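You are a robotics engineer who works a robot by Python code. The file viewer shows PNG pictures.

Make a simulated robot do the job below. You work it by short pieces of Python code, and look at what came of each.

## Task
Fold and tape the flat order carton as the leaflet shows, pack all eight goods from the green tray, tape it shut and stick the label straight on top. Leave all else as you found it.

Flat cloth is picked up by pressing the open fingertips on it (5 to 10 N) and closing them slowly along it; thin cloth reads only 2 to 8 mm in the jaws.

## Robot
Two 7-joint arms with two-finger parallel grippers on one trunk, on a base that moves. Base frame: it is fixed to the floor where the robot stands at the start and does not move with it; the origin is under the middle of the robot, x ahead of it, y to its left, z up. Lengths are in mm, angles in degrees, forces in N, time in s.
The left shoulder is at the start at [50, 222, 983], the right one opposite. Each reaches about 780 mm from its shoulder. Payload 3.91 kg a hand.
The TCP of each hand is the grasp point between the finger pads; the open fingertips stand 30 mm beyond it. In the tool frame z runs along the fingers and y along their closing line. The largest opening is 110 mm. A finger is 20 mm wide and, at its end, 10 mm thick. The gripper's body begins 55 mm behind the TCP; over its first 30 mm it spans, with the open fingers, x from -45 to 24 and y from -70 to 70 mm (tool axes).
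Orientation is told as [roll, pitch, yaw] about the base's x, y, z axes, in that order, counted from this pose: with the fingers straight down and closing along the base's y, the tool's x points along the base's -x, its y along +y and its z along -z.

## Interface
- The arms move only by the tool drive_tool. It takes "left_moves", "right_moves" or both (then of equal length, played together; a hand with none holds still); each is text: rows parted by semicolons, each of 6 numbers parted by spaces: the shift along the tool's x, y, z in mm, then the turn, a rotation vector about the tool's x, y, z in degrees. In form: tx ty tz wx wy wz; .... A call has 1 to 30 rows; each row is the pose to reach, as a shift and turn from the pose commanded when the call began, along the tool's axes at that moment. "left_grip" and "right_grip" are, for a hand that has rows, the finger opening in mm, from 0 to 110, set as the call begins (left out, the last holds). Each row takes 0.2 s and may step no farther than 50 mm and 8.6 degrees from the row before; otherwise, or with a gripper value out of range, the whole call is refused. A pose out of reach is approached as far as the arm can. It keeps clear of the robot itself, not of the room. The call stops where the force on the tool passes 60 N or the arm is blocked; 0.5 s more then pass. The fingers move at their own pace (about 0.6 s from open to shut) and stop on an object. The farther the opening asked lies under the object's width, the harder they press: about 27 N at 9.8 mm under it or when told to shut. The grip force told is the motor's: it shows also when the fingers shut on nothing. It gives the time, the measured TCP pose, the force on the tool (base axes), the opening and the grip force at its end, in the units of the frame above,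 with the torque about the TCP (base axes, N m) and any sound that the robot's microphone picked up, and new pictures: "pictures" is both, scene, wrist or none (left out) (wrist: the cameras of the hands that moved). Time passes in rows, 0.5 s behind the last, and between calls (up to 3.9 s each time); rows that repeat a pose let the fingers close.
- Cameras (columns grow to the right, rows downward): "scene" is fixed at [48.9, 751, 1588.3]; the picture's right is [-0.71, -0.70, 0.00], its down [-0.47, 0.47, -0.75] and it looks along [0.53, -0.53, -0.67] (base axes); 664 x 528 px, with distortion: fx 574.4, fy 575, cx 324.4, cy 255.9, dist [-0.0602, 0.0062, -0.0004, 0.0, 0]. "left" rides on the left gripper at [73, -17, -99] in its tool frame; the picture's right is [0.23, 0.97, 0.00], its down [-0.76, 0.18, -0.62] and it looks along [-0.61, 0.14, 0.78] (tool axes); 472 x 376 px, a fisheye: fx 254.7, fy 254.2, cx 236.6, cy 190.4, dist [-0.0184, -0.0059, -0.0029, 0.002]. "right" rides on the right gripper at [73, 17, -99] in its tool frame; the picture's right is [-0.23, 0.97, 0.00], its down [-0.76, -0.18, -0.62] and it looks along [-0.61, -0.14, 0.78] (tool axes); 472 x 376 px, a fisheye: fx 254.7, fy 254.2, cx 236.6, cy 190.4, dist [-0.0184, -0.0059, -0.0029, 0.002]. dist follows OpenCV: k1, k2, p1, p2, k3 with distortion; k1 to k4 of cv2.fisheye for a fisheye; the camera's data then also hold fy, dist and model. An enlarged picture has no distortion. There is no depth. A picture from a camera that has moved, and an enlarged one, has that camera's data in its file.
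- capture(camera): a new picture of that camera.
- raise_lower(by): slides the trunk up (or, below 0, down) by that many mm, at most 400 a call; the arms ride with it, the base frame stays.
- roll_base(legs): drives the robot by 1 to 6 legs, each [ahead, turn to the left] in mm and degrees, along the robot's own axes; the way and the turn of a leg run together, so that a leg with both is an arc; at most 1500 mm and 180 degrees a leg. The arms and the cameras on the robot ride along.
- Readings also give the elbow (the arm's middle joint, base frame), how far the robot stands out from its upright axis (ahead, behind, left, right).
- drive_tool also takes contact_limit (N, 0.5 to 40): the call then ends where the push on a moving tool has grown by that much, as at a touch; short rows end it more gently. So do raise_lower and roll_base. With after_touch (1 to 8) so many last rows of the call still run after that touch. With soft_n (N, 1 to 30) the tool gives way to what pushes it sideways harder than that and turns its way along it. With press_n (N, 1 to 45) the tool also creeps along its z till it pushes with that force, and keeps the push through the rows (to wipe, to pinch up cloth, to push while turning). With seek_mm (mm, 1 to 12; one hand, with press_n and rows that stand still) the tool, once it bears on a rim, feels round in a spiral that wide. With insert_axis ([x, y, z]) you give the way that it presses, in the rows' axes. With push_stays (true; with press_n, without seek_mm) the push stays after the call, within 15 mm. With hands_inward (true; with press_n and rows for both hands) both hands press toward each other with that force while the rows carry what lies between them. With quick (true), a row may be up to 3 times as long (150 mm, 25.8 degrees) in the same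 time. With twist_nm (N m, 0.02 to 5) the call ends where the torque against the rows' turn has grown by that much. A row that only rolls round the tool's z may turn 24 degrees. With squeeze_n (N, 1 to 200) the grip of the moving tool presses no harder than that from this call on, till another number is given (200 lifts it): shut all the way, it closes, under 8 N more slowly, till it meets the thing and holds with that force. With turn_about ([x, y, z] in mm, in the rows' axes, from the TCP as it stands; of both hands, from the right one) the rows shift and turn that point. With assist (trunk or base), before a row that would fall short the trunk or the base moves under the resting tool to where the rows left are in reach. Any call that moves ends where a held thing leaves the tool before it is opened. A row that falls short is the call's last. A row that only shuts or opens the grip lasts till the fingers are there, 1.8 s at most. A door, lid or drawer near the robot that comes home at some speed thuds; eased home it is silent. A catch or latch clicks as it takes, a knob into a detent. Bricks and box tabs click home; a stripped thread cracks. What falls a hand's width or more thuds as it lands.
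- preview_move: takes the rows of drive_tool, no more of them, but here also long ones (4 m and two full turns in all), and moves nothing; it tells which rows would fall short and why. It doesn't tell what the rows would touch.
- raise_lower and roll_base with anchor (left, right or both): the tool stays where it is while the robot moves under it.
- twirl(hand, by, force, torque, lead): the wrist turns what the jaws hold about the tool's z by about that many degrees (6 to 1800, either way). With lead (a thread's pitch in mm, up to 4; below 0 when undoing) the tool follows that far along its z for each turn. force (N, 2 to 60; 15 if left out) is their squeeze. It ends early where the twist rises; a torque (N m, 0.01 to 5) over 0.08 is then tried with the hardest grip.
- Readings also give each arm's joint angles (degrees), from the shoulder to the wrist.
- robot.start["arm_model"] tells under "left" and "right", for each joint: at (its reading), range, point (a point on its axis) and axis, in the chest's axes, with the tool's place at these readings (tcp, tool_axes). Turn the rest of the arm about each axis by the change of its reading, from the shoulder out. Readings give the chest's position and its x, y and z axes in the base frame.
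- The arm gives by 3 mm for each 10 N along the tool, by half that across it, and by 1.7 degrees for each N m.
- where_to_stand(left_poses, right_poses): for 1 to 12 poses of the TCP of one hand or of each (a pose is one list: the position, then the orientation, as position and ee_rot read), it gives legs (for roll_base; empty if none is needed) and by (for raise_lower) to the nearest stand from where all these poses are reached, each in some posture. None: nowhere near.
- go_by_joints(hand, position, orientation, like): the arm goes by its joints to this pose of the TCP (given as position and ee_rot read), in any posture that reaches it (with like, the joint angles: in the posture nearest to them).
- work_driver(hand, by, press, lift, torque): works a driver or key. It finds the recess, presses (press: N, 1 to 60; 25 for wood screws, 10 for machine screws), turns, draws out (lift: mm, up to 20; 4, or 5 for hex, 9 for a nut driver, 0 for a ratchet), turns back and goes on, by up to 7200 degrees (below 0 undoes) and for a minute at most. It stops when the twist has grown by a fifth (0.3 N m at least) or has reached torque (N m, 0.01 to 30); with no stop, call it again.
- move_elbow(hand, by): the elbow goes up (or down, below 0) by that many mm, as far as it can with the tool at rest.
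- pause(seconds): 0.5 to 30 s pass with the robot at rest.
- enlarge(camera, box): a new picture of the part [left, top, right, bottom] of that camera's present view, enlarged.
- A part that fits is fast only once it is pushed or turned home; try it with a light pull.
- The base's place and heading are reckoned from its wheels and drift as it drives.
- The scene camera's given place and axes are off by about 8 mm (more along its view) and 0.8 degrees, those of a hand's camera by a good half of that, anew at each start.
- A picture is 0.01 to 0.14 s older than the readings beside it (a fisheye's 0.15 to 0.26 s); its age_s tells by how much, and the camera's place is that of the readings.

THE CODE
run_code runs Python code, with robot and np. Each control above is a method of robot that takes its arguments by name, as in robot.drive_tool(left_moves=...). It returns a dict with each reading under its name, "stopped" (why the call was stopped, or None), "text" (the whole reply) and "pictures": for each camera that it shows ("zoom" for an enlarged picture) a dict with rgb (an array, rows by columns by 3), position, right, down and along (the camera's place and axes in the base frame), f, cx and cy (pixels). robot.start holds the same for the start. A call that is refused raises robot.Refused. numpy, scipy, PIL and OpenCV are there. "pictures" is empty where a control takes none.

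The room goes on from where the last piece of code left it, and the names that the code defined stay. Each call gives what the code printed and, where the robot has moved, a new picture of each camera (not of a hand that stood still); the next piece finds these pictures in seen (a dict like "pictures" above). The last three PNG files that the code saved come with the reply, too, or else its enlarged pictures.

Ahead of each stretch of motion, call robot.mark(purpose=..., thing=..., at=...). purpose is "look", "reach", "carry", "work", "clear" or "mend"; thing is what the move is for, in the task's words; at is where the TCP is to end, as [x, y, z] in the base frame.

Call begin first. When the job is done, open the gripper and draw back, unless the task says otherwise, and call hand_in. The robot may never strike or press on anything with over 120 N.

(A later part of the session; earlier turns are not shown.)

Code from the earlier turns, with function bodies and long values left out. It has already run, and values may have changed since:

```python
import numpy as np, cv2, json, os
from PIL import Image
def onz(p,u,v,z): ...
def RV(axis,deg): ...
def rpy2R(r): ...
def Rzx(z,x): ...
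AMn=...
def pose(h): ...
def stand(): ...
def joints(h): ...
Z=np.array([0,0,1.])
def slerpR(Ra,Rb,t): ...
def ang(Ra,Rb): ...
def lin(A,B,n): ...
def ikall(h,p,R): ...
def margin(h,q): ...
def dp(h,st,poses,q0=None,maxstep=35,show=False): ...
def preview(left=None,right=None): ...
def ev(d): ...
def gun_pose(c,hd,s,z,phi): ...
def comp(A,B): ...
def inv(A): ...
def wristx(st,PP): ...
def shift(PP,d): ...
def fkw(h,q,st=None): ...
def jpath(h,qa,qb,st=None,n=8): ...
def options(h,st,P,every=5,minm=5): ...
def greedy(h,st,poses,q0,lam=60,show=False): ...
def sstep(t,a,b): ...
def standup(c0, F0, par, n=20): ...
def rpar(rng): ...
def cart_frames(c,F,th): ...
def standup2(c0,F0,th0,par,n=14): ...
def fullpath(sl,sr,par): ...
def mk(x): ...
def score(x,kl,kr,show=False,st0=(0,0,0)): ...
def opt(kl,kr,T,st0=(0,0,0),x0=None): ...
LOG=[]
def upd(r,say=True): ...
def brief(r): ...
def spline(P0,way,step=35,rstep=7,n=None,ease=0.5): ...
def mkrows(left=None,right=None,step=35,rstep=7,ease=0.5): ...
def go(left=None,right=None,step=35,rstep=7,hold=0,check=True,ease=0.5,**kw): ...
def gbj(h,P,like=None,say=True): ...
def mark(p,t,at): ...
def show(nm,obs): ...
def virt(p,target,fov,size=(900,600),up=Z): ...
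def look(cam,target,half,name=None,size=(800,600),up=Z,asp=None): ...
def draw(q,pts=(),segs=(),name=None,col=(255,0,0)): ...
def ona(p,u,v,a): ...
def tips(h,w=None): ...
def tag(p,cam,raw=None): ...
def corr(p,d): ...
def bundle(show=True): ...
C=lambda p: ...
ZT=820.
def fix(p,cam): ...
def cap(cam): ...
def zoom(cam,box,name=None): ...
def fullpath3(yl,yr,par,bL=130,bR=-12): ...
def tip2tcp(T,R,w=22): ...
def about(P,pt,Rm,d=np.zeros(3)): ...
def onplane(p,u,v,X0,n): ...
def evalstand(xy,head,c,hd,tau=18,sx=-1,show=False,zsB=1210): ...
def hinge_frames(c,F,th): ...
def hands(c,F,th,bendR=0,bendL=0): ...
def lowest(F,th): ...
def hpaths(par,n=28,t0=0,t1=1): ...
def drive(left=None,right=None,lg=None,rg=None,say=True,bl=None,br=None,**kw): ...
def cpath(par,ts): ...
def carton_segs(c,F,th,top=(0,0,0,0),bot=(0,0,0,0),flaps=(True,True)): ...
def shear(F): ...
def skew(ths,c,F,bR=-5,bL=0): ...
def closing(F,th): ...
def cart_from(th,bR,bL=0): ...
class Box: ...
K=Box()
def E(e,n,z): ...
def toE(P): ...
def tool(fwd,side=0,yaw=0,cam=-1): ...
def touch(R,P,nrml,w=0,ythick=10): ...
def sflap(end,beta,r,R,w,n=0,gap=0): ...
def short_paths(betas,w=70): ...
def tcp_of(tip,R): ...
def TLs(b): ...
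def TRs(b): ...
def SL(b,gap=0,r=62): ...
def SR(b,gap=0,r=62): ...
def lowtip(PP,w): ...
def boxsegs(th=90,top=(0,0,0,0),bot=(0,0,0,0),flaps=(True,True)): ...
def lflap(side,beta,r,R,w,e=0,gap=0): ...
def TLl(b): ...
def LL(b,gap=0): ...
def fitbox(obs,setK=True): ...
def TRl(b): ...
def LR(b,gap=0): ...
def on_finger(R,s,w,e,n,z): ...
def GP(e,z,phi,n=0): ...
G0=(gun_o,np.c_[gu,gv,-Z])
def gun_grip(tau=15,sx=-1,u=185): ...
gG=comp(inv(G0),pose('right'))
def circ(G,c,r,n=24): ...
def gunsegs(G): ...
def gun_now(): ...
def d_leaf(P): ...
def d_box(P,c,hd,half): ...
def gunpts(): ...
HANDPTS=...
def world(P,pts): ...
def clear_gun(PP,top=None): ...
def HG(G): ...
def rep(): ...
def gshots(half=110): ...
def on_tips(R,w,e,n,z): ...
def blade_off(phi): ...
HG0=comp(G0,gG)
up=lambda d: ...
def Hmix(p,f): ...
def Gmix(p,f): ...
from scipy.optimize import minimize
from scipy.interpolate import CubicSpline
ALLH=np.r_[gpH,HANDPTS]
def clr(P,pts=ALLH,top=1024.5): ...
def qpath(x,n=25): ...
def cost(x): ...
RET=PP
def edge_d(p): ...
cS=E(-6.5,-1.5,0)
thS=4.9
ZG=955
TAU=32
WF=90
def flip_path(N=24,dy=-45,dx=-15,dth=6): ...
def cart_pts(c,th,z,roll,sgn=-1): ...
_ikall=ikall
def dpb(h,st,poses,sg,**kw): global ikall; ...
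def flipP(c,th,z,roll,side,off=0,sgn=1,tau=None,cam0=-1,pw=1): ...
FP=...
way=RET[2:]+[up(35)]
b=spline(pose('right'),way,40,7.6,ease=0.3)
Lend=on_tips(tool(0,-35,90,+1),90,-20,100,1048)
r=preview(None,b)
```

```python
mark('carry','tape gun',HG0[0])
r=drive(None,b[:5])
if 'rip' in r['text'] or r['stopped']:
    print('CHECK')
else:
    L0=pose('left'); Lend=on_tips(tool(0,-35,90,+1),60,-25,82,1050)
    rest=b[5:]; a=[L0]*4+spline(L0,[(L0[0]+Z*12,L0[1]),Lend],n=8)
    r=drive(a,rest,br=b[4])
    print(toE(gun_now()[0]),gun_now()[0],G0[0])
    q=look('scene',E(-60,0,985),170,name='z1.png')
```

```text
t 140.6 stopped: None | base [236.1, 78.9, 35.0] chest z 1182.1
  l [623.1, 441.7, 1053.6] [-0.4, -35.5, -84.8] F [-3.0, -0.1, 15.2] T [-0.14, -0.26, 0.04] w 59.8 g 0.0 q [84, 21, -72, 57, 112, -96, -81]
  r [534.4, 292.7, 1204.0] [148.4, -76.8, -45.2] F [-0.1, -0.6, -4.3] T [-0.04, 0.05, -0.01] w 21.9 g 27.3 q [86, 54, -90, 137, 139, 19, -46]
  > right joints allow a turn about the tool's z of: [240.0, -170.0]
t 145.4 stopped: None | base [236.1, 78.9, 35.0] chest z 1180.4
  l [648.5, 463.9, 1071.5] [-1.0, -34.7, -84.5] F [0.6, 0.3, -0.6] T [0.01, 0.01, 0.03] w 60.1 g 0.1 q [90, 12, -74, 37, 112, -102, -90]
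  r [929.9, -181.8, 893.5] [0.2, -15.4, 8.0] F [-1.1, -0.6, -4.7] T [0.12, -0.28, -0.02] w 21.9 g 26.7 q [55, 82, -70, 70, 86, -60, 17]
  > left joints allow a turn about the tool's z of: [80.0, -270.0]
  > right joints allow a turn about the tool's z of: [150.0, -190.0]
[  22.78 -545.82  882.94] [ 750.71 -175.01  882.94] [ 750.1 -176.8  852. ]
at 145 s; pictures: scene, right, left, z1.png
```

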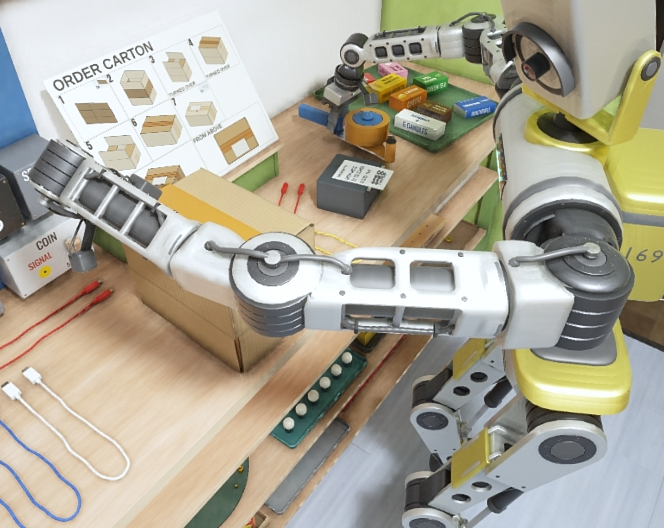

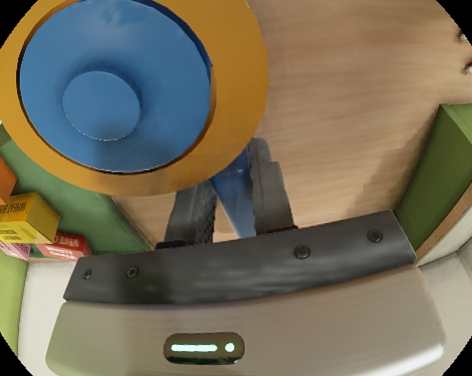

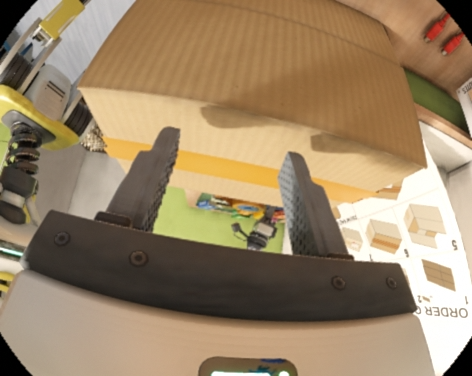

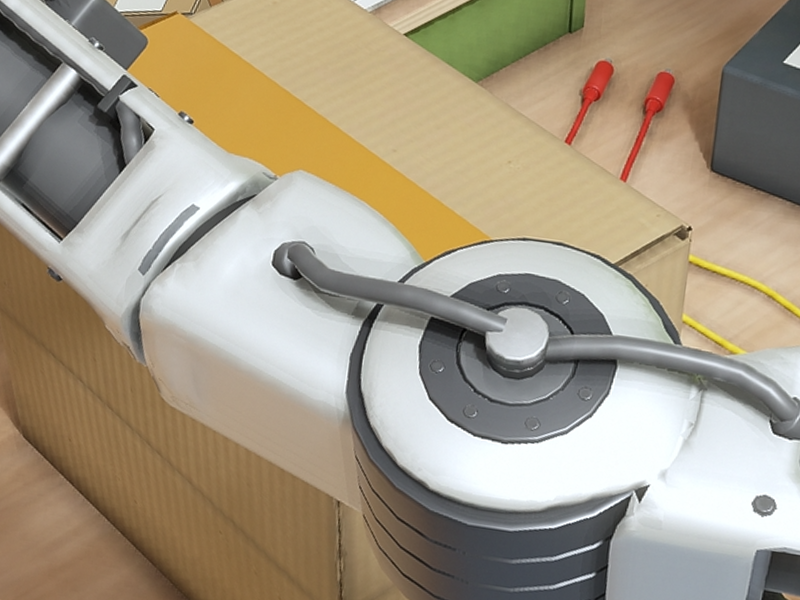

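```python
mark('carry','tape gun',HG0[0])
P0=pose('right')
r=drive(None,lin(P0,up(6),2)+lin(up(6),up(-5),4),contact_limit=5)
print(gun_now()[0],G0[0])
q=look('scene',[860,-170,850],190,name='z1.png')
```

```text
t 147.9 stopped: stopped in row 6 (right hand): the force on the tool changed by as much as was asked; the commanded pose now lies on the row's line, as far along as the tool got | base [236.1, 78.9, 35.0] chest z 1182.6
  l [648.3, 463.8, 1071.3] [-1.0, -34.7, -84.5] F [-0.3, 0.7, -1.0] T [-0.01, -0.02, 0.01] w 60.1 g 0.0 q [90, 12, -74, 37, 112, -102, -90]
  r [930.2, -185.1, 863.9] [-0.4, -14.3, 7.6] F [-0.3, -1.1, -1.9] T [0.1, -0.23, -0.01] w 21.9 g 27.6 q [55, 79, -74, 66, 87, -57, 16]
  > right joints allow a turn about the tool's z of: [150.0, -180.0]
  > stopped in row 6 (right hand): the force on the tool changed by as much as was asked; the commanded pose now lies on the row's line, as far along as the tool got
[ 750.92 -176.7   856.4 ] [ 750.1 -176.8  852. ]
at 148 s; pictures: scene, right, z1.png
```

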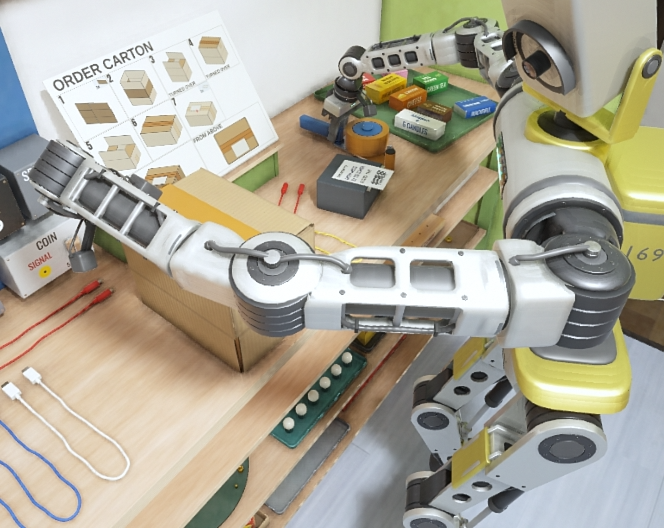

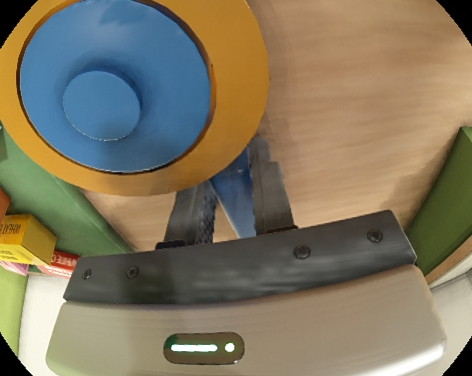

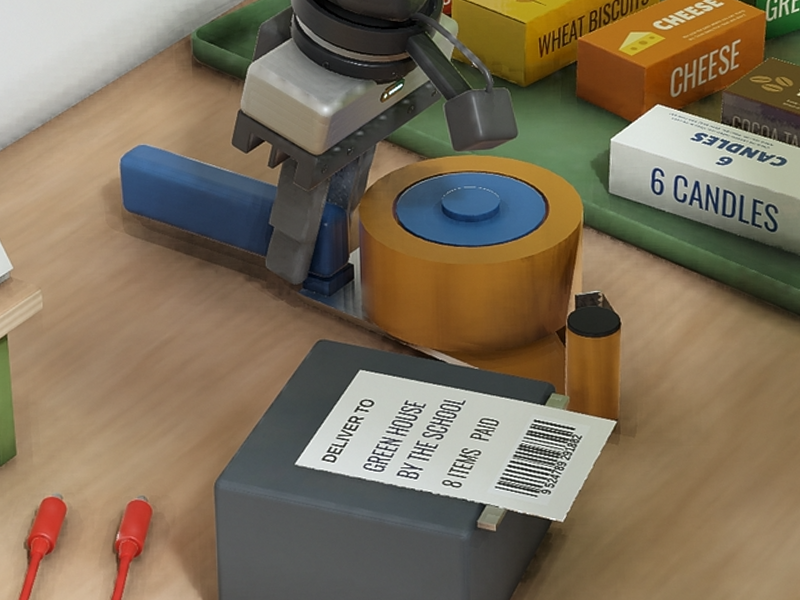

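```python
P0=pose('right'); G1=gun_now(); HG1=P0
FP=flip_path(14,dy=-65,dx=-22,dth=10)
Rpre=flipP(cS,thS,ZG+18,0,-1,32,1)
Pu=(P0[0]-70*P0[1][:,2],P0[1])
way=[Pu,(np.array([880,-110,1010.]),slerpR(P0[1],Rpre[1],0.2)),(np.array([760,90,1040.]),slerpR(P0[1],Rpre[1],0.68)),Rpre]
b=[P0]*2+spline(P0,way,42,7.8,ease=0.4); print(len(b))
print(np.round([clr(P,HANDPTS) for P in b]).T)
print(greedy('right',stand(),b,joints('right'))[:2]); print(preview(None,b)['text'][:200])
print(dp('right',(236,79,10,1182),[Rpre]+[flipP(*f,-1,0,1) for f in FP],show=True)[0])
print(dpb('left',(236,79,10,1182),[flipP(*f,1,0,1) for f in FP],-1,show=True)[0])
print(np.round([clr(flipP(*f,-1,0,1),HANDPTS)[[0,1,3]] for f in FP]).T)
for f in FP: X=cart_pts(*f,sgn=1); print(round(X[:,2].min()-ZT),round(d_leaf(X).min()),end=' | ')
```

```text
19
[[ 70.  70.  74.  82.  92. 102. 122. 135. 140. 133. 140. 154. 166. 177. 179. 178. 175. 172. 169.]
 [ 77.  77.  82.  94. 110. 129. 149. 160. 159. 157. 146. 138. 132. 124. 112.  96.  80.  71.  71.]
 [408. 408. 409. 409. 406. 389. 358. 330. 304. 278. 252. 228. 206. 186. 165. 144. 124. 106.  92.]
 [ 91.  91. 115. 142. 169. 196. 217. 227. 229. 226. 222. 216. 210. 202. 190. 174. 157. 141. 126.]]
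(np.float64(-8.405250490921844), np.float64(85.52407616132975))
every row is in reach
r 0 [ 68.  30. -78.  94. 103. -41. -38.] margin 50 psi 80 elbow [ 592. -219. 1086.]
r 1 [ 67.  24. -79.  89. 100. -39. -37.] margin 47 psi 80 elbow [ 596. -190. 1076.]
r 2 [ 69.  25. -78.  91. 100. -41. -35.] margin 48 psi 80 elbow [ 600. -193. 1088.]
r 3 [ 68.  24. -72.  87. 110. -51. -36.] margin 47 psi 75 elbow [ 600. -190. 1085.]
r 4 [ 63.  22. -62.  81. 115. -64. -33.] margin 45 psi 65 elbow [ 593. -180. 1064.]
r 5 [ 60.  21. -57.  76. 123. -71. -28.] margin 41 psi 60 elbow [ 586. -177. 1048.]
r 6 [ 51.  19. -47.  76. 124. -76. -16.] margin 39 psi 50 elbow [ 566. -175. 1013.]
r 7 [ 40.  18. -37.  82. 120. -74.   1.] margin 41 psi 40 elbow [ 532. -176.  973.]
r 8 [ 33.  21. -36.  91. 117. -62.  20.] margin 44 psi 40 elbow [ 504. -198.  954.]
r 9 [ 25.  20. -31. 101. 101. -56.  49.] margin 43 psi 35 elbow [ 474. -199.  934.]
r 10 [ 22.  16. -29. 108.  80. -58.  80.] margin 36 psi 30 elbow [ 461. -183.  922.]
r 11 [ 25.  14. -31. 109.  68. -63. 106.] margin 35 psi 30 elbow [ 472. -167.  926.]
r 12 [ 34.  17. -41. 104.  68. -62. 126.] margin 40 psi 40 elbow [ 507. -173.  950.]
r 13 [ 36.  14. -43.  97.  70. -65. 134.] margin 37 psi 40 elbow [ 515. -155.  954.]
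r 14 [ 39.  14. -48.  91.  76. -61. 136.] margin 36 psi 45 elbow [ 524. -157.  962.]
r 15 [ 40.  16. -53.  88.  79. -56. 134.] margin 38 psi 50 elbow [ 527. -165.  967.]
35
l 0 [  70.   55.  -77.   53.  140.  -91. -102.] margin 24 psi 80 elbow [ 379.  567. 1123.]
l 1 [ 69.  57. -71.  57. 137. -92. -97.] margin 23 psi 75 elbow [ 370.  572. 1125.]
l 2 [ 76.  58. -80.  60. 143. -94. -86.] margin 21 psi 80 elbow [ 371.  575. 1144.]
l 3 [ 71.  59. -71.  63. 143. -98. -69.] margin 17 psi 75 elbow [ 366.  575. 1131.]
l 4 [ 60.  60. -59.  68. 146. -98. -51.] margin 17 psi 70 elbow [ 349.  577. 1107.]
l 5 [ 39.  58. -35.  76. 145. -95. -31.] margin 19 psi 60 elbow [ 318.  571. 1063.]
l 6 [ 17.  50.  -7.  85. 139. -91.  -7.] margin 24 psi 45 elbow [ 280.  544. 1004.]
l 7 [  4.  42.   9.  94. 131. -85.  16.] margin 30 psi 35 elbow [245. 512. 965.]
l 8 [ -3.  42.  15. 101. 125. -78.  36.] margin 37 psi 35 elbow [218. 506. 962.]
l 9 [ -5.  47.  15. 103. 121. -73.  56.] margin 41 psi 40 elbow [210. 523. 980.]
l 10 [ -0.  57.   6. 100. 121. -72.  70.] margin 43 psi 50 elbow [ 222.  555. 1019.]
l 11 [ 15.  64. -13.  90. 125. -75.  79.] margin 39 psi 60 elbow [ 254.  578. 1059.]
l 12 [ 39.  66. -43.  77. 131. -81.  81.] margin 33 psi 70 elbow [ 296.  585. 1087.]
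l 13 [ 50.  62. -58.  67. 134. -85.  80.] margin 30 psi 75 elbow [ 325.  579. 1090.]
l 14 [ 47.  60. -57.  64. 133. -85.  77.] margin 30 psi 75 elbow [ 330.  574. 1079.]
17
[[159. 171. 174. 175. 161. 151. 157. 187. 227. 224. 209. 191. 171. 161. 159.]
 [ 73.  92.  99.  95.  84.  76.  74.  65.  60.  76. 100. 123. 121. 102.  83.]
 [108. 135. 149. 151. 147. 143. 134. 124. 111. 112. 118. 123. 117.  99.  76.]]
0 92 | 26 74 | 25 106 | 18 118 | 15 114 | 22 117 | 39 138 | 59 180 | 36 219 | 27 171 | 27 130 | 32 98 | 34 88 | 23 106 | 0 118 |
at 148 s; pictures: scene
```

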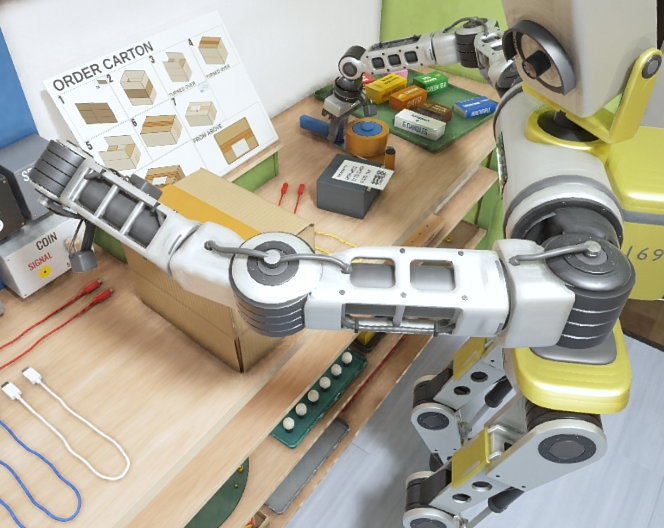

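```python
mark('clear','tape gun',Pu[0])
r=drive(None,b[:5],rg=50)
mark('reach','carton',Rpre[0])
r=drive(None,b[5:],rg=WF,br=b[4])
q=look('scene',[860,-170,850],190,name='z1.png')
```

```text
t 150.3 stopped: None | base [236.1, 78.9, 35.0] chest z 1182.7
  l [648.1, 463.9, 1071.6] [-1.0, -34.7, -84.5] F [-0.4, 0.5, -0.6] T [0.02, 0.01, -0.04] w 60.1 g 0.1 q [90, 12, -74, 37, 112, -102, -90]
  r [906.8, -187.9, 940.9] [-0.4, -14.4, 8.1] F [-0.1, -0.7, -0.2] T [0.0, -0.03, 0.04] w 50.1 g 0.0 q [59, 88, -69, 80, 86, -66, 20]
  > right joints allow a turn about the tool's z of: [150.0, -190.0]
t 153.6 stopped: None | base [236.1, 78.9, 35.0] chest z 1181.9
  l [648.2, 463.9, 1071.6] [-1.0, -34.7, -84.5] F [-0.3, -0.9, 0.4] T [-0.03, 0.0, -0.02] w 60.1 g 0.0 q [90, 12, -74, 37, 112, -102, -90]
  r [685.2, 207.6, 987.2] [-0.4, -57.9, 95.6] F [0.4, -0.2, 0.6] T [-0.02, -0.03, 0.0] w 89.9 g 0.0 q [58, 69, -72, 119, 95, -29, -25]
  > right joints allow a turn about the tool's z of: [200.0, -150.0]
at 154 s; pictures: scene, right, z1.png
```

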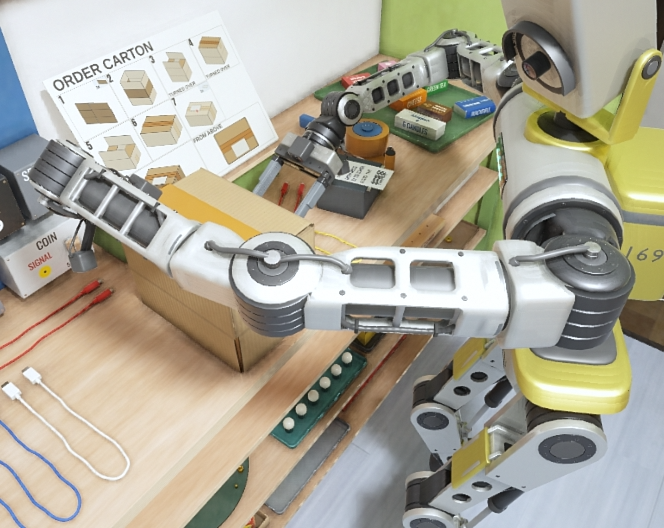

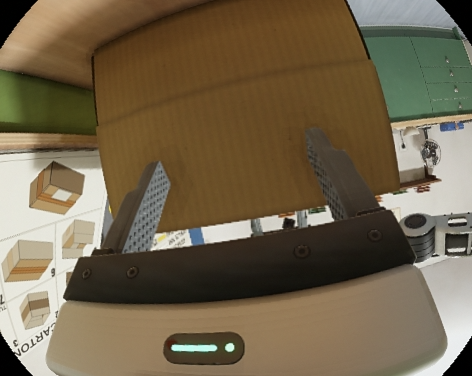

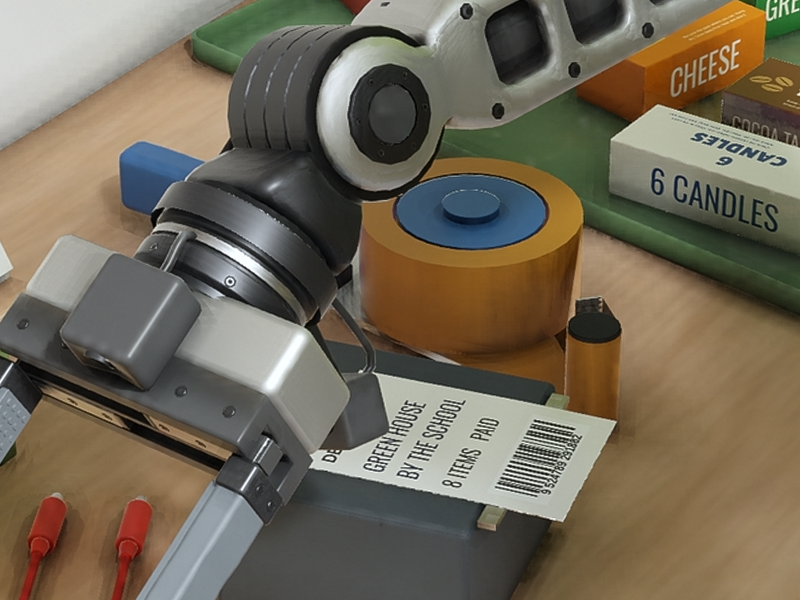

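```python
mark('reach','carton',flipP(cS,thS,ZG,0,1)[0])
r=upd(robot.roll_base(legs=[[0,-25]],anchor='both'))
pl=cap('left'); pr=cap('right')
Image.fromarray(np.hstack([pl['rgb'],pr['rgb']])).save('z2.png')
q=look('scene',E(-60,0,950),200,name='z1.png')
```

```text
t 157.9 stopped: None | base [234.4, 81.1, 10.0] chest z 1184.1
  l [647.5, 466.7, 1070.9] [-0.9, -34.8, -84.6] F [0.6, 0.5, -0.7] T [0.0, -0.01, 0.02] w 60.1 g 0.0 q [80, 61, -67, 79, 117, -95, -73]
  r [684.9, 208.7, 986.7] [-0.5, -58.1, 95.7] F [-0.4, -0.2, -0.1] T [-0.01, -0.02, 0.01] w 89.9 g 0.0 q [64, 30, -74, 95, 99, -43, -38]
at 158 s; pictures: scene, z2.png, z1.png
```

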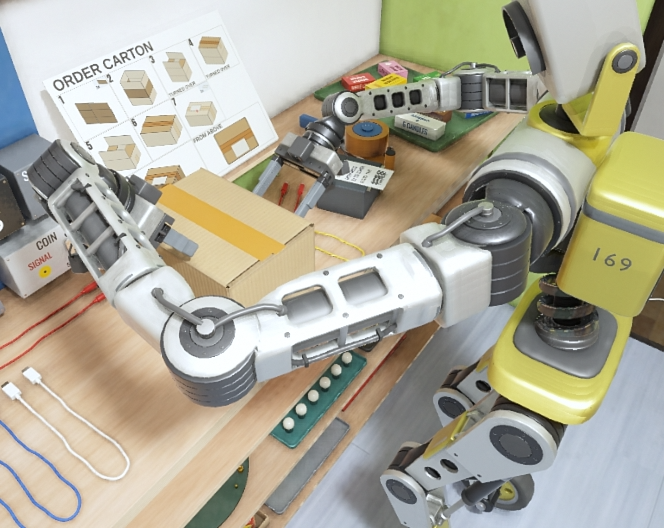

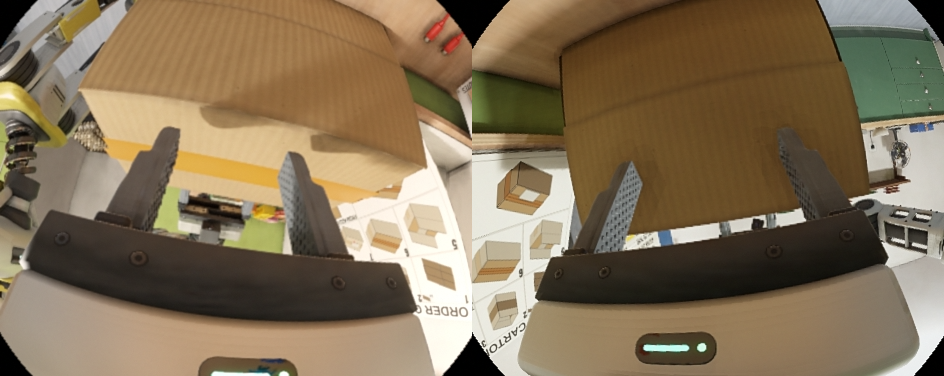

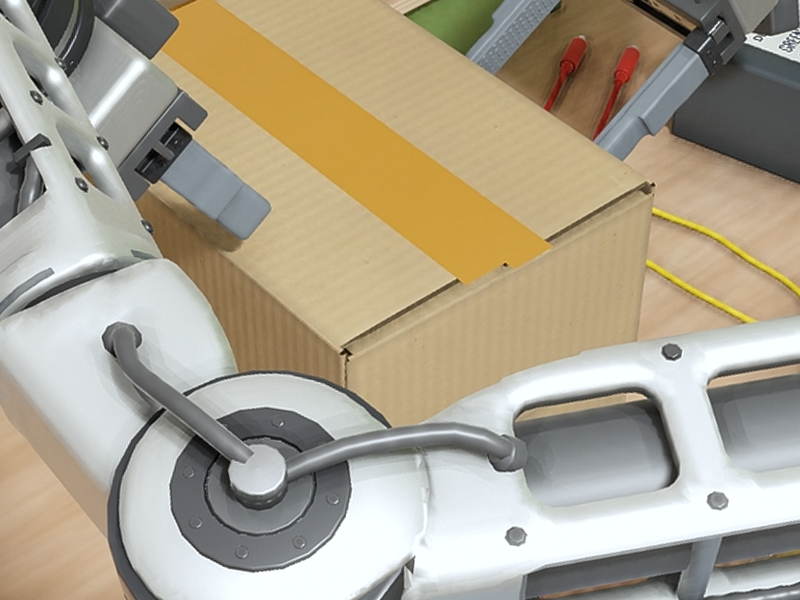

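```python
q=look('scene',E(-138,0,1010),60,name='z1.png',size=(900,700))
a=zoom('scene',[40,10,280,200]); Image.fromarray(a['rgb']).save('z2.png'); print(a['rgb'].shape)
b=look('left',E(125,0,1015),70,name='z3.png')
```

```text
(524, 664, 3)
at 158 s; pictures: z1.png, z2.png, z3.png
```

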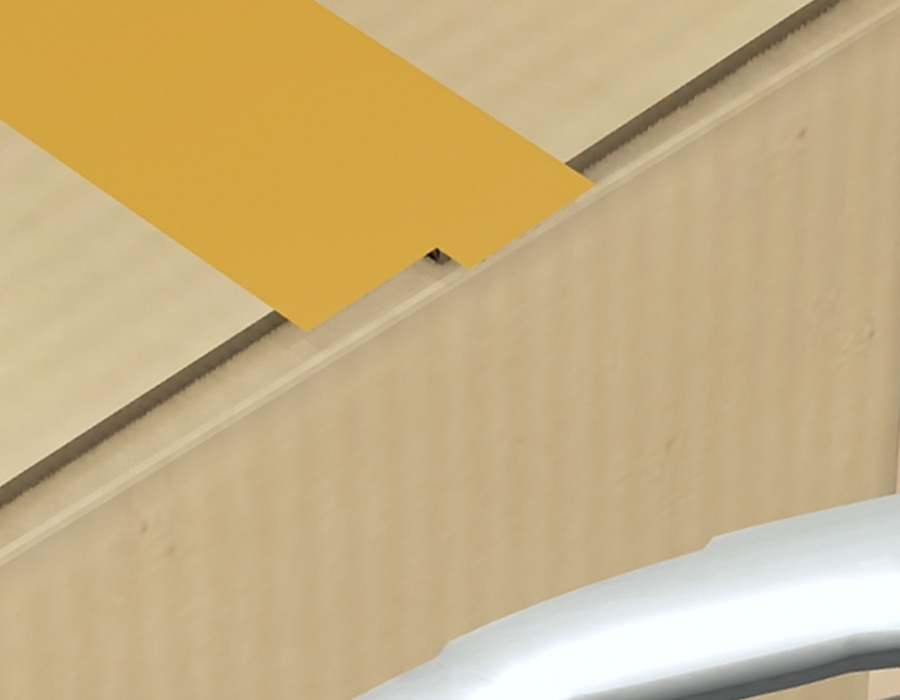

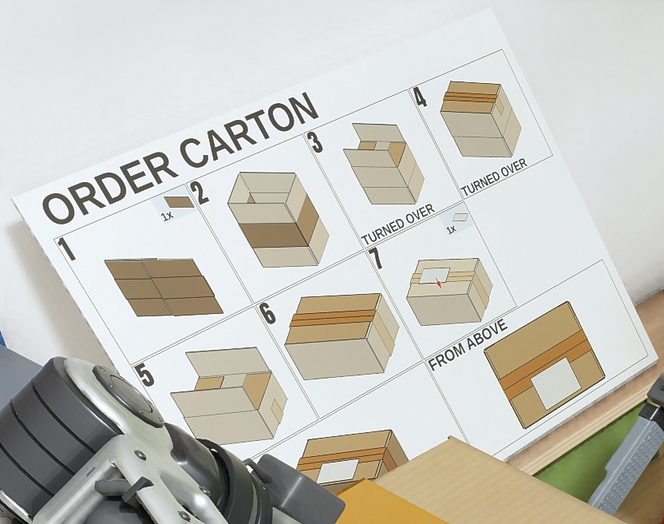

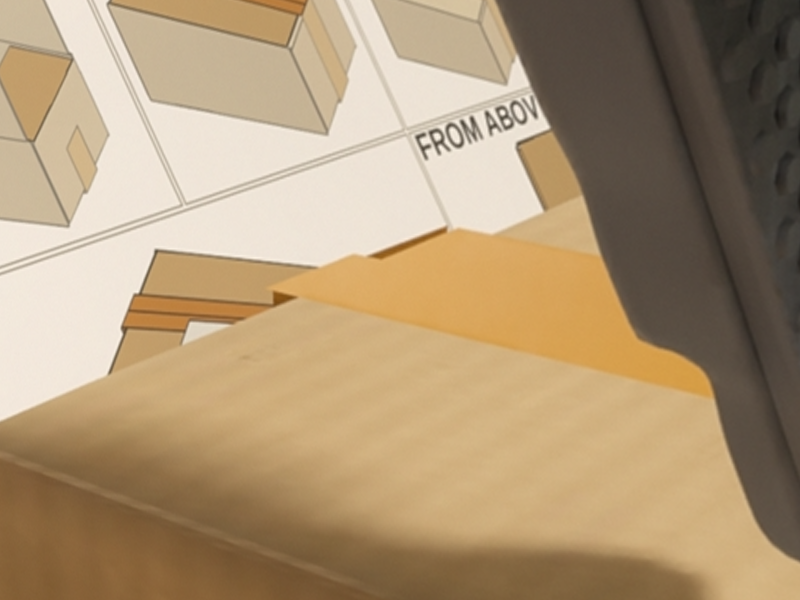

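```python
for i in range(43,52):
    l=LOG[i]; P=(np.array(l['right_position']),rpy2R(l['right_ee_rot'])); G=comp(P,inv(gG)); u=G[1][:,0]
    print(i,l['clock'],'roller',np.round(toE(G[0]),1),'phi',round(np.degrees(np.arctan2(u[2],-u@ev(K.hd))),1),'F',np.round(toE(np.array(l['right_contact_force'])+K.c)+[0,0,3.9],1),'Tn',round(np.array(l['right_torque'])@ev(K.hd+90),2),'L',np.round(toE(np.array(l['left_contact_force'])+K.c),1),[ln for ln in l['text'].split('\n') if 'heard' in ln])
zl=zoom('left',[50,0,450,260]); zr=zoom('right',[60,0,420,260])
Image.fromarray(zl['rgb']).save('z1.png'); Image.fromarray(zr['rgb']).save('z2.png')
qs=look('scene',E(-20,0,1000),210,name='z3.png',size=(1000,750)); print(zl['rgb'].shape,zr['rgb'].shape)
```

```text
43 119.0 roller [153.6  -0.7 976. ] phi 86.8 F [-0.6  1.2  0.2] Tn 0.08 L [ 0.1  0.6 12.7] []
44 120.5 roller [146.5  -2.8 977.3] phi 85.4 F [ 1.3 -0.3  0.2] Tn -0.01 L [-0.5  0.   6.3] ['heard: rip']
45 122.8 roller [ 139.7   -1.9 1008. ] phi 86.0 F [ 3.4 -0.3 -0.7] Tn -0.55 L [0.1 0.1 9.8] ['heard: rip']
46 126.5 roller [  15.7   -0.7 1036.6] phi 61.4 F [0.3 0.6 7.3] Tn -0.35 L [-0.2  0.  11.2] ['heard: rip, rip, rip']
47 131.2 roller [  12.7   -1.6 1036.9] phi 61.5 F [0.1 0.1 7.2] Tn -0.3 L [-3.4 -1.1 16.1] []
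48 135.6 roller [-151.4   -0.1  967.5] phi 34.2 F [-1.6 -0.3 -0.5] Tn 0.47 L [-2.8 -0.9 15.7] ['heard: rip, rip']
49 137.5 roller [-159.6    0.5  972.2] phi 65.1 F [-15.2  -1.   19.1] Tn 0.69 L [ 3.3  0.8 13.5] ['heard: snap']
50 139.2 roller [-169.2  -11.7  982.4] phi 69.4 F [ 0.1 -0.4 -0.2] Tn 0.18 L [-1.9 -0.  15.1] []
51 140.6 roller [-204.6  -71.6 1032.3] phi 96.0 F [-0.2 -0.6 -0.4] Tn 0.05 L [-3.   0.2 15.2] []
(472, 472, 3) (472, 472, 3)
at 158 s; pictures: z1.png, z2.png, z3.png
```

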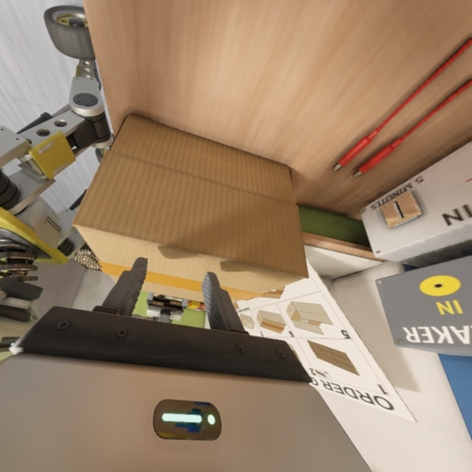

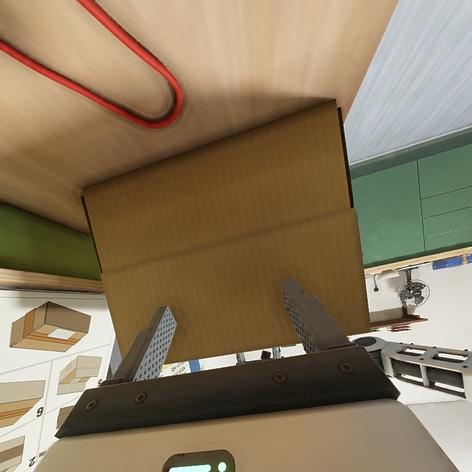

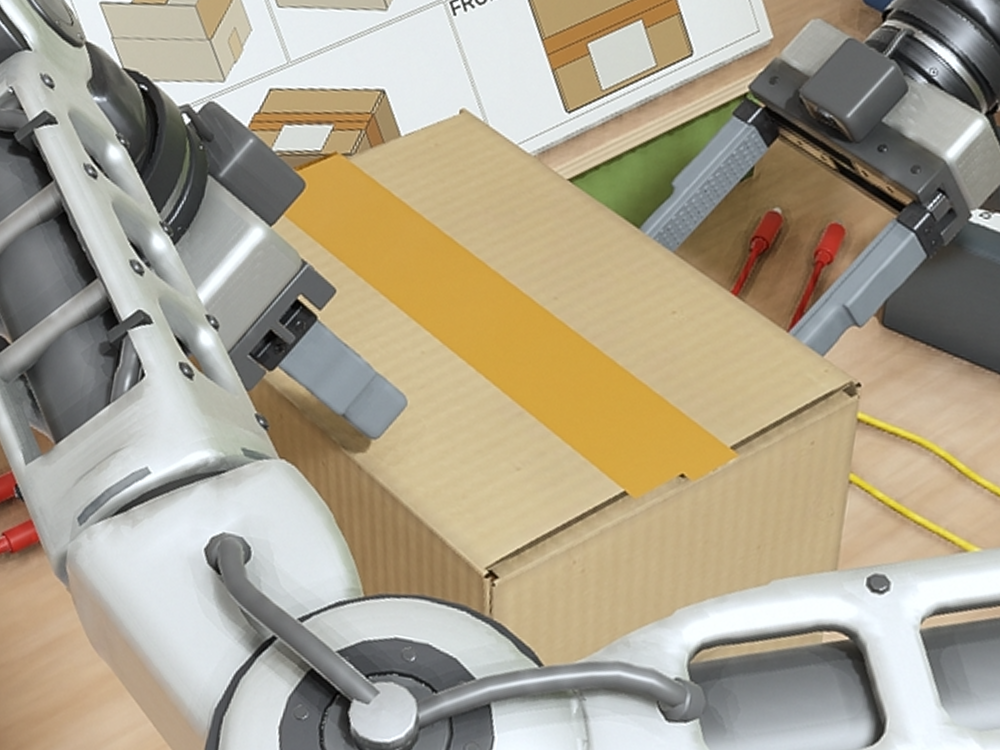

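```python
Ksave=(K.c.copy(),K.hd)
fitbox([(zl,73.5,226,(-133,94,1023)),(zl,308,277,(133,94,1023)),(zl,110,151,(-133,94,912)),(zl,297,204,(133,94,912))],False)
fitbox([(zr,102,273,(133,-94,912)),(zr,355,208,(-133,-94,912)),(zr,84,189,(130,-94,820)),(zr,335,98,(-130,-94,820))],False)
fitbox([(qs,492,580,(-133,93,1021)),(qs,858,390,(-133,-93,1021)),(qs,464,110,(131,-93,1024))],False)
for nm,uv in dict(nl=(492,580),nr=(858,390),fr=(464,110),tapeL=(636,497),tapeR=(738,456),tapeFR=(339,153)).items():
    print(nm,toE(onz(qs,*uv,1022 if nm[0]=='n' else 1024.5)))
print('cS',cS)
```

```text
box [682.9  364.73   6.41] res [2.7 4.1 5.9 6.7]
box [674.4  375.04   7.84] res [3.3 1.8 2.4 2.5]
box [678.99 366.88   5.57] res [2.5 0.6 2.6]
nl [-134.68   89.91 1022.  ]
nr [-135.72  -92.57 1022.  ]
fr [ 125.06  -87.87 1024.5 ]
tapeL [-133.57   21.29 1024.5 ]
tapeR [-139.05  -25.16 1024.5 ]
tapeFR [ 129.84  -20.23 1024.5 ]
cS [675.12 364.83   0.  ]
at 158 s; pictures: none, as the robot has not moved
```

```python
K.c=np.array([679.3,366.5,0]); K.hd=5.7
print([np.round(toE(onz(qs,*uv,z)),1) for uv,z in [((492,582),1021),((858,392),1021),((636,497),1024.5),((738,456),1024.5)]])
EW=-133.3; NP=-2
patch=[GP(-55,1050,40,NP),GP(-60,1033,40,NP),GP(-128,1033,40,NP),GP(EW-7,1020,40,NP),GP(EW-7,968,40,NP),GP(EW-9,968,55,NP),GP(EW-14,948,56,NP)]
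st=stand()
for sg in (-1,1): print(sg,dpb('right',st,[HG(G) for G in patch],sg,show=True)[0])
options('right',st,HG1,every=4)
```

```text
[array([-131.2,   92. , 1021. ]), array([-134.9,  -90.5, 1021. ]), array([-131.1,   23.3, 1024.5]), array([-137.2,  -23. , 1024.5])]
r 0 [  95.   12. -100.  107.  -96.  -20.  137.] margin 35 psi 110 elbow [ 620. -120. 1206.]
r 1 [  97.   11. -105.  108.  -91.  -25.  133.] margin 34 psi 115 elbow [ 619. -114. 1216.]
r 2 [ 100.    7. -107.  119.  -63.  -32.  105.] margin 25 psi 120 elbow [ 615.  -93. 1233.]
r 3 [  99.    5. -109.  120.  -61.  -34.  101.] margin 24 psi 120 elbow [ 615.  -86. 1224.]
r 4 [  89.    5. -112.  117.  -70.  -34.  100.] margin 27 psi 115 elbow [ 618.  -84. 1174.]
r 5 [  80.   10. -100.  114.  -74.  -22.  114.] margin 30 psi 100 elbow [ 615. -113. 1127.]
r 6 [  78.   10. -102.  113.  -78.  -23.  116.] margin 31 psi 100 elbow [ 613. -112. 1117.]
-1 24
r 0 [ 91.  12. -96. 107.  80.  16. -41.] margin 35 psi 105 elbow [ 621. -123. 1186.]
r 1 [  93.   12. -102.  108.   86.   21.  -47.] margin 35 psi 110 elbow [ 621. -118. 1196.]
r 2 [ 100.    7. -107.  119.  117.   32.  -75.] margin 25 psi 120 elbow [ 615.  -93. 1233.]
r 3 [  99.    5. -109.  120.  119.   34.  -79.] margin 24 psi 120 elbow [ 615.  -86. 1224.]
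r 4 [  89.    5. -112.  117.  110.   34.  -80.] margin 27 psi 115 elbow [ 618.  -84. 1174.]
r 5 [  80.   10. -100.  114.  106.   22.  -66.] margin 30 psi 100 elbow [ 615. -113. 1127.]
r 6 [  78.   10. -102.  113.  102.   23.  -64.] margin 31 psi 100 elbow [ 613. -112. 1117.]
1 24
 psi -20 [ 64.  11.  22.  26. -11. -75. -18.] margin 24 elbow [ 599. -147. 1072.]
 psi 0 [ 63.  15.   3.  26.   7. -75. -13.] margin 24 elbow [ 597. -163. 1071.]
 psi 20 [ 63.  20. -17.  26.  26. -74.  -9.] margin 24 elbow [ 596. -178. 1075.]
 psi 40 [ 65.  24. -37.  26.  44. -72.  -5.] margin 24 elbow [ 597. -192. 1083.]
 psi 60 [ 69.  27. -58.  26.  62. -68.  -2.] margin 24 elbow [ 599. -201. 1096.]
 psi 80 [ 74.  28. -80.  26.  81. -64.  -0.] margin 24 elbow [ 602. -206. 1111.]
 psi 100 [  79.   28. -102.   26.  101.  -59.   -0.] margin 24 elbow [ 606. -205. 1126.]
 psi 120 [  83.   26. -123.   26.  121.  -55.   -2.] margin 24 elbow [ 610. -198. 1140.]
at 158 s; pictures: none, as the robot has not moved
```

```python
P0=pose('right'); L0=pose('left')
HGp=comp((G1[0]*[1,1,0]+[0,0,852],G0[1]),gG); Ph=(HGp[0]-75*HGp[1][:,2],HGp[1])
way=[(np.array([760,90,1040.]),slerpR(Ph[1],P0[1],0.68)),(np.array([880,-110,1010.]),slerpR(Ph[1],P0[1],0.2)),Ph]
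b=spline(P0,way,42,7.8,ease=0.4)
RL=tool(0,-35,90,+1); Lp=on_tips(RL,60,-25,62,1019.5)
a=spline(L0,[on_tips(RL,60,-25,63,1033)],n=4)+lin(on_tips(RL,60,-25,63,1033),Lp,5)
a=a+[a[-1]]*(len(b)-len(a))
print(preview(a,b)['text'][:200])
mark('mend','tape gun',Ph[0])
r=drive(a,b,rg=56); BL=Lp; BR=b[-1]
q=look('right',comp(G1,(np.array([150,40,0.]),np.eye(3)))[0],130,up=ev(8),size=(900,750))
Gh=(HGp[0]-HGp[1]@inv(gG)[0]*0,None)
draw(q,segs=gunsegs(comp(HGp,inv(gG))),name='z1.png')
```

```text
every row is in reach
t 161.4 stopped: None | base [234.4, 81.1, 10.0] chest z 1185.3
  l [645.6, 441.1, 1053.9] [0.2, -34.9, -84.6] F [-0.2, 1.4, 7.9] T [-0.08, 0.11, 0.01] w 60.1 g 0.1 q [77, 62, -67, 85, 116, -90, -71]
  r [909.7, -187.8, 933.7] [0.2, -15.2, 7.8] F [-0.6, -0.2, 0.6] T [0.01, 0.03, 0.02] w 55.6 g 0.0 q [79, 42, -83, 51, 81, -70, 12]
  > left joints allow a turn about the tool's z of: [100.0, -250.0]
  > right joints allow a turn about the tool's z of: [160.0, -180.0]
at 161 s; pictures: scene, right, left, z1.png
```

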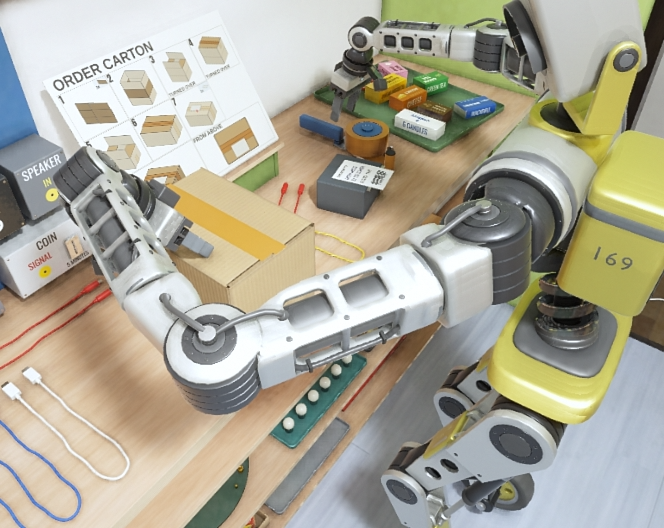

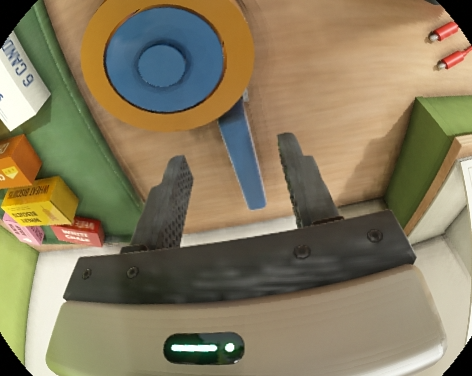

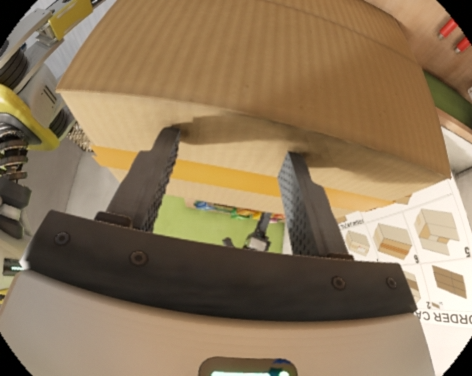

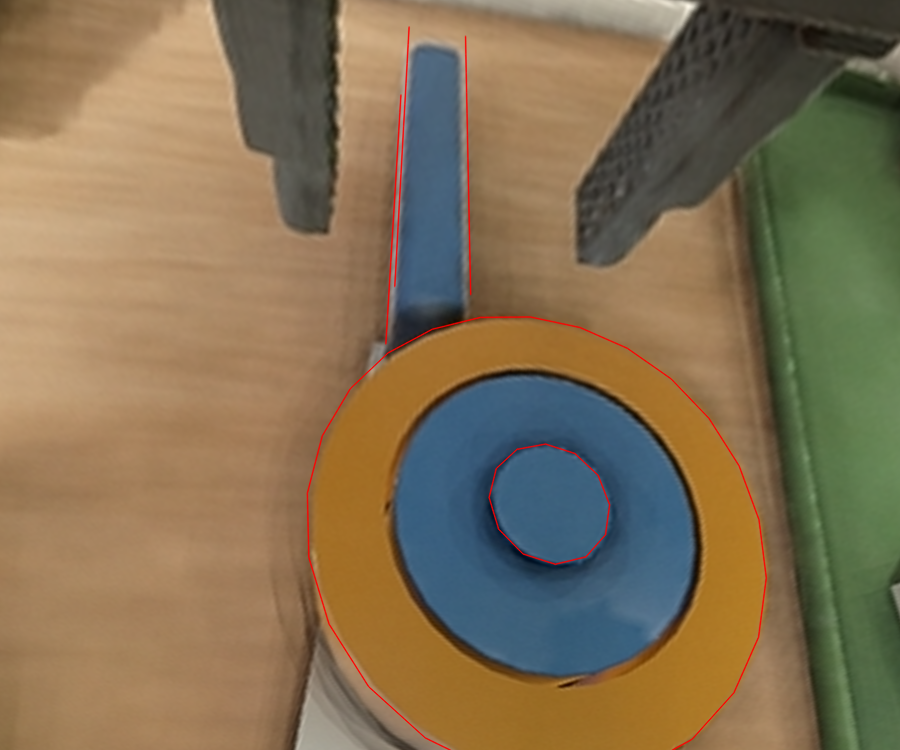

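```python
mark('mend','tape gun',HGp[0])
b=spline(BR,[HGp],n=4)
r=drive(None,b,rg=46,br=BR); BR=b[-1]
r=drive(None,[BR],rg=0,br=BR)
def plan_q(qa,qb,x0,top=1024.5,n=22,need_box=None,st=None,h='right',pts=None):
    pts=ALLH if pts is None else pts
    def qp(x,n=n):
        W=np.r_[[qa],x.reshape(-1,7),[qb]]; return CubicSpline(np.linspace(0,1,len(W)),W,bc_type='natural')(np.linspace(0,1,n))
    def cl(P):
        X=P[0]+pts@P[1].T
        return np.array([d_leaf(X).min(),d_box(X,np.array([738,-40,858]),22,np.array([70,62,40])).min(),d_box(X,E(0,0,(top+ZT)/2),K.hd,np.array([134,95,(top-ZT)/2])).min(),X[:,2].min()-ZT])
    ca,cb=cl(fkw(h,qa,st)[:2]),cl(fkw(h,qb,st)[:2]); i=np.arange(n)[:,None]
    need=np.minimum(np.array([50,45,45,65]),np.minimum(ca+5*i,cb+5*(n-1-i))); lo,hi=AMn[h]['rng'].T
    def cost(x):
        Q=qp(x); PP=[fkw(h,q,st)[:2] for q in Q]; C=np.array([cl(P) for P in PP])
        p=np.array([P[0] for P in PP]); da=np.array([ang(a[1],b[1]) for a,b in zip(PP,PP[1:])]); mg=np.minimum(Q-lo,hi-Q)
        return (np.maximum(0,need-C)**2).sum()*0.5+(np.diff(Q,axis=0)**2).sum()*0.3+(np.diff(p,axis=0)**2).sum()*0.02+(da**2).sum()*0.5+(np.maximum(0,8-mg)**2).sum()*5
    s=minimize(cost,np.array(x0,float).ravel(),method='L-BFGS-B',options=dict(maxiter=45,eps=0.05))
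    Q=qp(s.x); PP=[fkw(h,q,st)[:2] for q in Q]
    for q,P in zip(Q,PP): print(np.round(P[0]),np.round(toE(comp(P,inv(gG))[0])),np.round(cl(P)),np.round(q))
    return PP,Q
Pu=(HGp[0]+Z*55,HGp[1]); Pt=HG(GP(-50,1062,40,NP-6))
qa=greedy('right',stand(),[Pu],joints('right'))[2][0]; qb=greedy('right',stand(),[Pt],[91,12,-96,107,80,16,-41])[2][0]
CAR,QC=plan_q(qa,qb,[qa+(qb-qa)/3+[0,15,0,15,0,0,0],qa+(qb-qa)*2/3+[0,15,0,15,0,0,0]])
```

```text
t 162.7 stopped: None | base [234.4, 81.1, 10.0] chest z 1185.3
  l [645.6, 441.1, 1053.9] [0.2, -35.0, -84.7] F [0.3, 0.1, 7.9] T [-0.07, 0.07, 0.0] w 60.1 g 0.0 q [77, 62, -67, 85, 116, -90, -71]
  r [929.6, -185.1, 861.9] [0.3, -15.3, 7.9] F [-0.4, -0.3, -0.8] T [-0.02, 0.01, 0.0] w 45.8 g 0.1 q [73, 30, -80, 28, 82, -62, 0]
  > right joints allow a turn about the tool's z of: [170.0, -170.0]
t 163.8 stopped: None | base [234.4, 81.1, 10.0] chest z 1185.3
  l [645.6, 441.1, 1053.9] [0.2, -35.0, -84.7] F [0.3, 0.3, 8.5] T [-0.1, 0.11, -0.01] w 60.1 g 0.1 q [77, 62, -67, 84, 116, -90, -71]
  r [929.5, -185.2, 862.0] [0.0, -14.9, 7.8] F [-1.9, 0.1, -0.2] T [-0.05, 0.02, -0.03] w 22.0 g 27.2 q [73, 29, -80, 28, 82, -63, 0]
  > left_mean force: [-0.11, 0.29, 8.09]
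  > right_mean force: [-0.46, 0.29, -0.01]
  > right joints allow a turn about the tool's z of: [170.0, -170.0]
[ 930. -184.  917.] [  17. -548.  907.] [ 77.  58. 410.  59.] [ 78.  34. -81.  37.  81. -69.   5.]
[ 938. -185.  941.] [  26. -557.  915.] [ 86.  70. 415.  66.] [ 79.  38. -81.  43.  82. -65.   5.]
[ 943. -184.  965.] [  33. -565.  924.] [ 97.  79. 417.  74.] [ 81.  42. -81.  49.  83. -62.   4.]
[ 945. -179.  990.] [  40. -569.  933.] [110.  84. 414.  83.] [ 82.  46. -82.  55.  85. -58.   3.]
[ 944. -171. 1015.] [  46. -569.  943.] [ 95.  87. 410.  92.] [ 84.  49. -82.  61.  86. -54.   1.]
[ 941. -157. 1040.] [  52. -564.  952.] [ 71.  87. 402. 102.] [ 85.  52. -82.  67.  87. -51.   0.]
[ 935. -138. 1064.] [  60. -555.  962.] [ 48.  84. 390. 112.] [ 86.  54. -82.  72.  88. -47.  -1.]
[ 928. -113. 1089.] [  68. -539.  972.] [ 50.  79. 376. 123.] [ 87.  56. -82.  78.  88. -42.  -3.]
[ 917.  -82. 1114.] [  78. -516.  984.] [ 73.  75. 359. 135.] [ 88.  56. -81.  82.  88. -38.  -5.]
[ 903.  -45. 1139.] [  88. -487.  996.] [ 94.  75. 329. 149.] [ 88.  56. -81.  87.  88. -33.  -7.]
[ 884.   -6. 1163.] [  97. -453. 1010.] [ 93.  87. 295. 164.] [ 89.  55. -80.  91.  88. -28.  -9.]
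[ 861.   35. 1185.] [ 103. -413. 1024.] [ 99. 106. 261. 181.] [ 89.  53. -80.  95.  87. -24. -12.]
[ 834.   76. 1205.] [ 105. -371. 1039.] [115. 126. 227. 197.] [ 89.  51. -80.  98.  86. -19. -14.]
[ 804.  115. 1220.] [ 103. -326. 1052.] [133. 145. 195. 212.] [ 90.  48. -80. 101.  85. -14. -17.]
[ 771.  151. 1232.] [  97. -281. 1064.] [147. 163. 160. 225.] [ 90.  45. -81. 104.  84. -10. -20.]
[ 738.  185. 1238.] [  86. -237. 1071.] [160. 181. 119. 235.] [ 90.  41. -82. 105.  83.  -6. -22.]
[ 704.  217. 1239.] [  72. -194. 1076.] [174. 203.  81. 241.] [ 90.  37. -83. 106.  82.  -2. -25.]
[ 669.  246. 1236.] [  54. -152. 1077.] [191. 229.  50. 243.] [ 91.  33. -85. 107.  81.   2. -27.]
[ 633.  272. 1231.] [  33. -113. 1076.] [209. 258.  38. 242.] [ 91.  28. -87. 107.  80.   5. -30.]
[ 596.  296. 1222.] [   9.  -75. 1073.] [229. 258.  35. 240.] [ 91.  23. -90. 108.  79.   9. -32.]
[ 557.  316. 1212.] [ -19.  -40. 1068.] [252. 258.  31. 235.] [ 92.  19. -93. 108.  78.  12. -34.]
[ 518.  332. 1200.] [ -50.   -8. 1062.] [277. 260.  25. 230.] [ 92.  14. -95. 107.  77.  15. -37.]
at 164 s; pictures: scene, right
```

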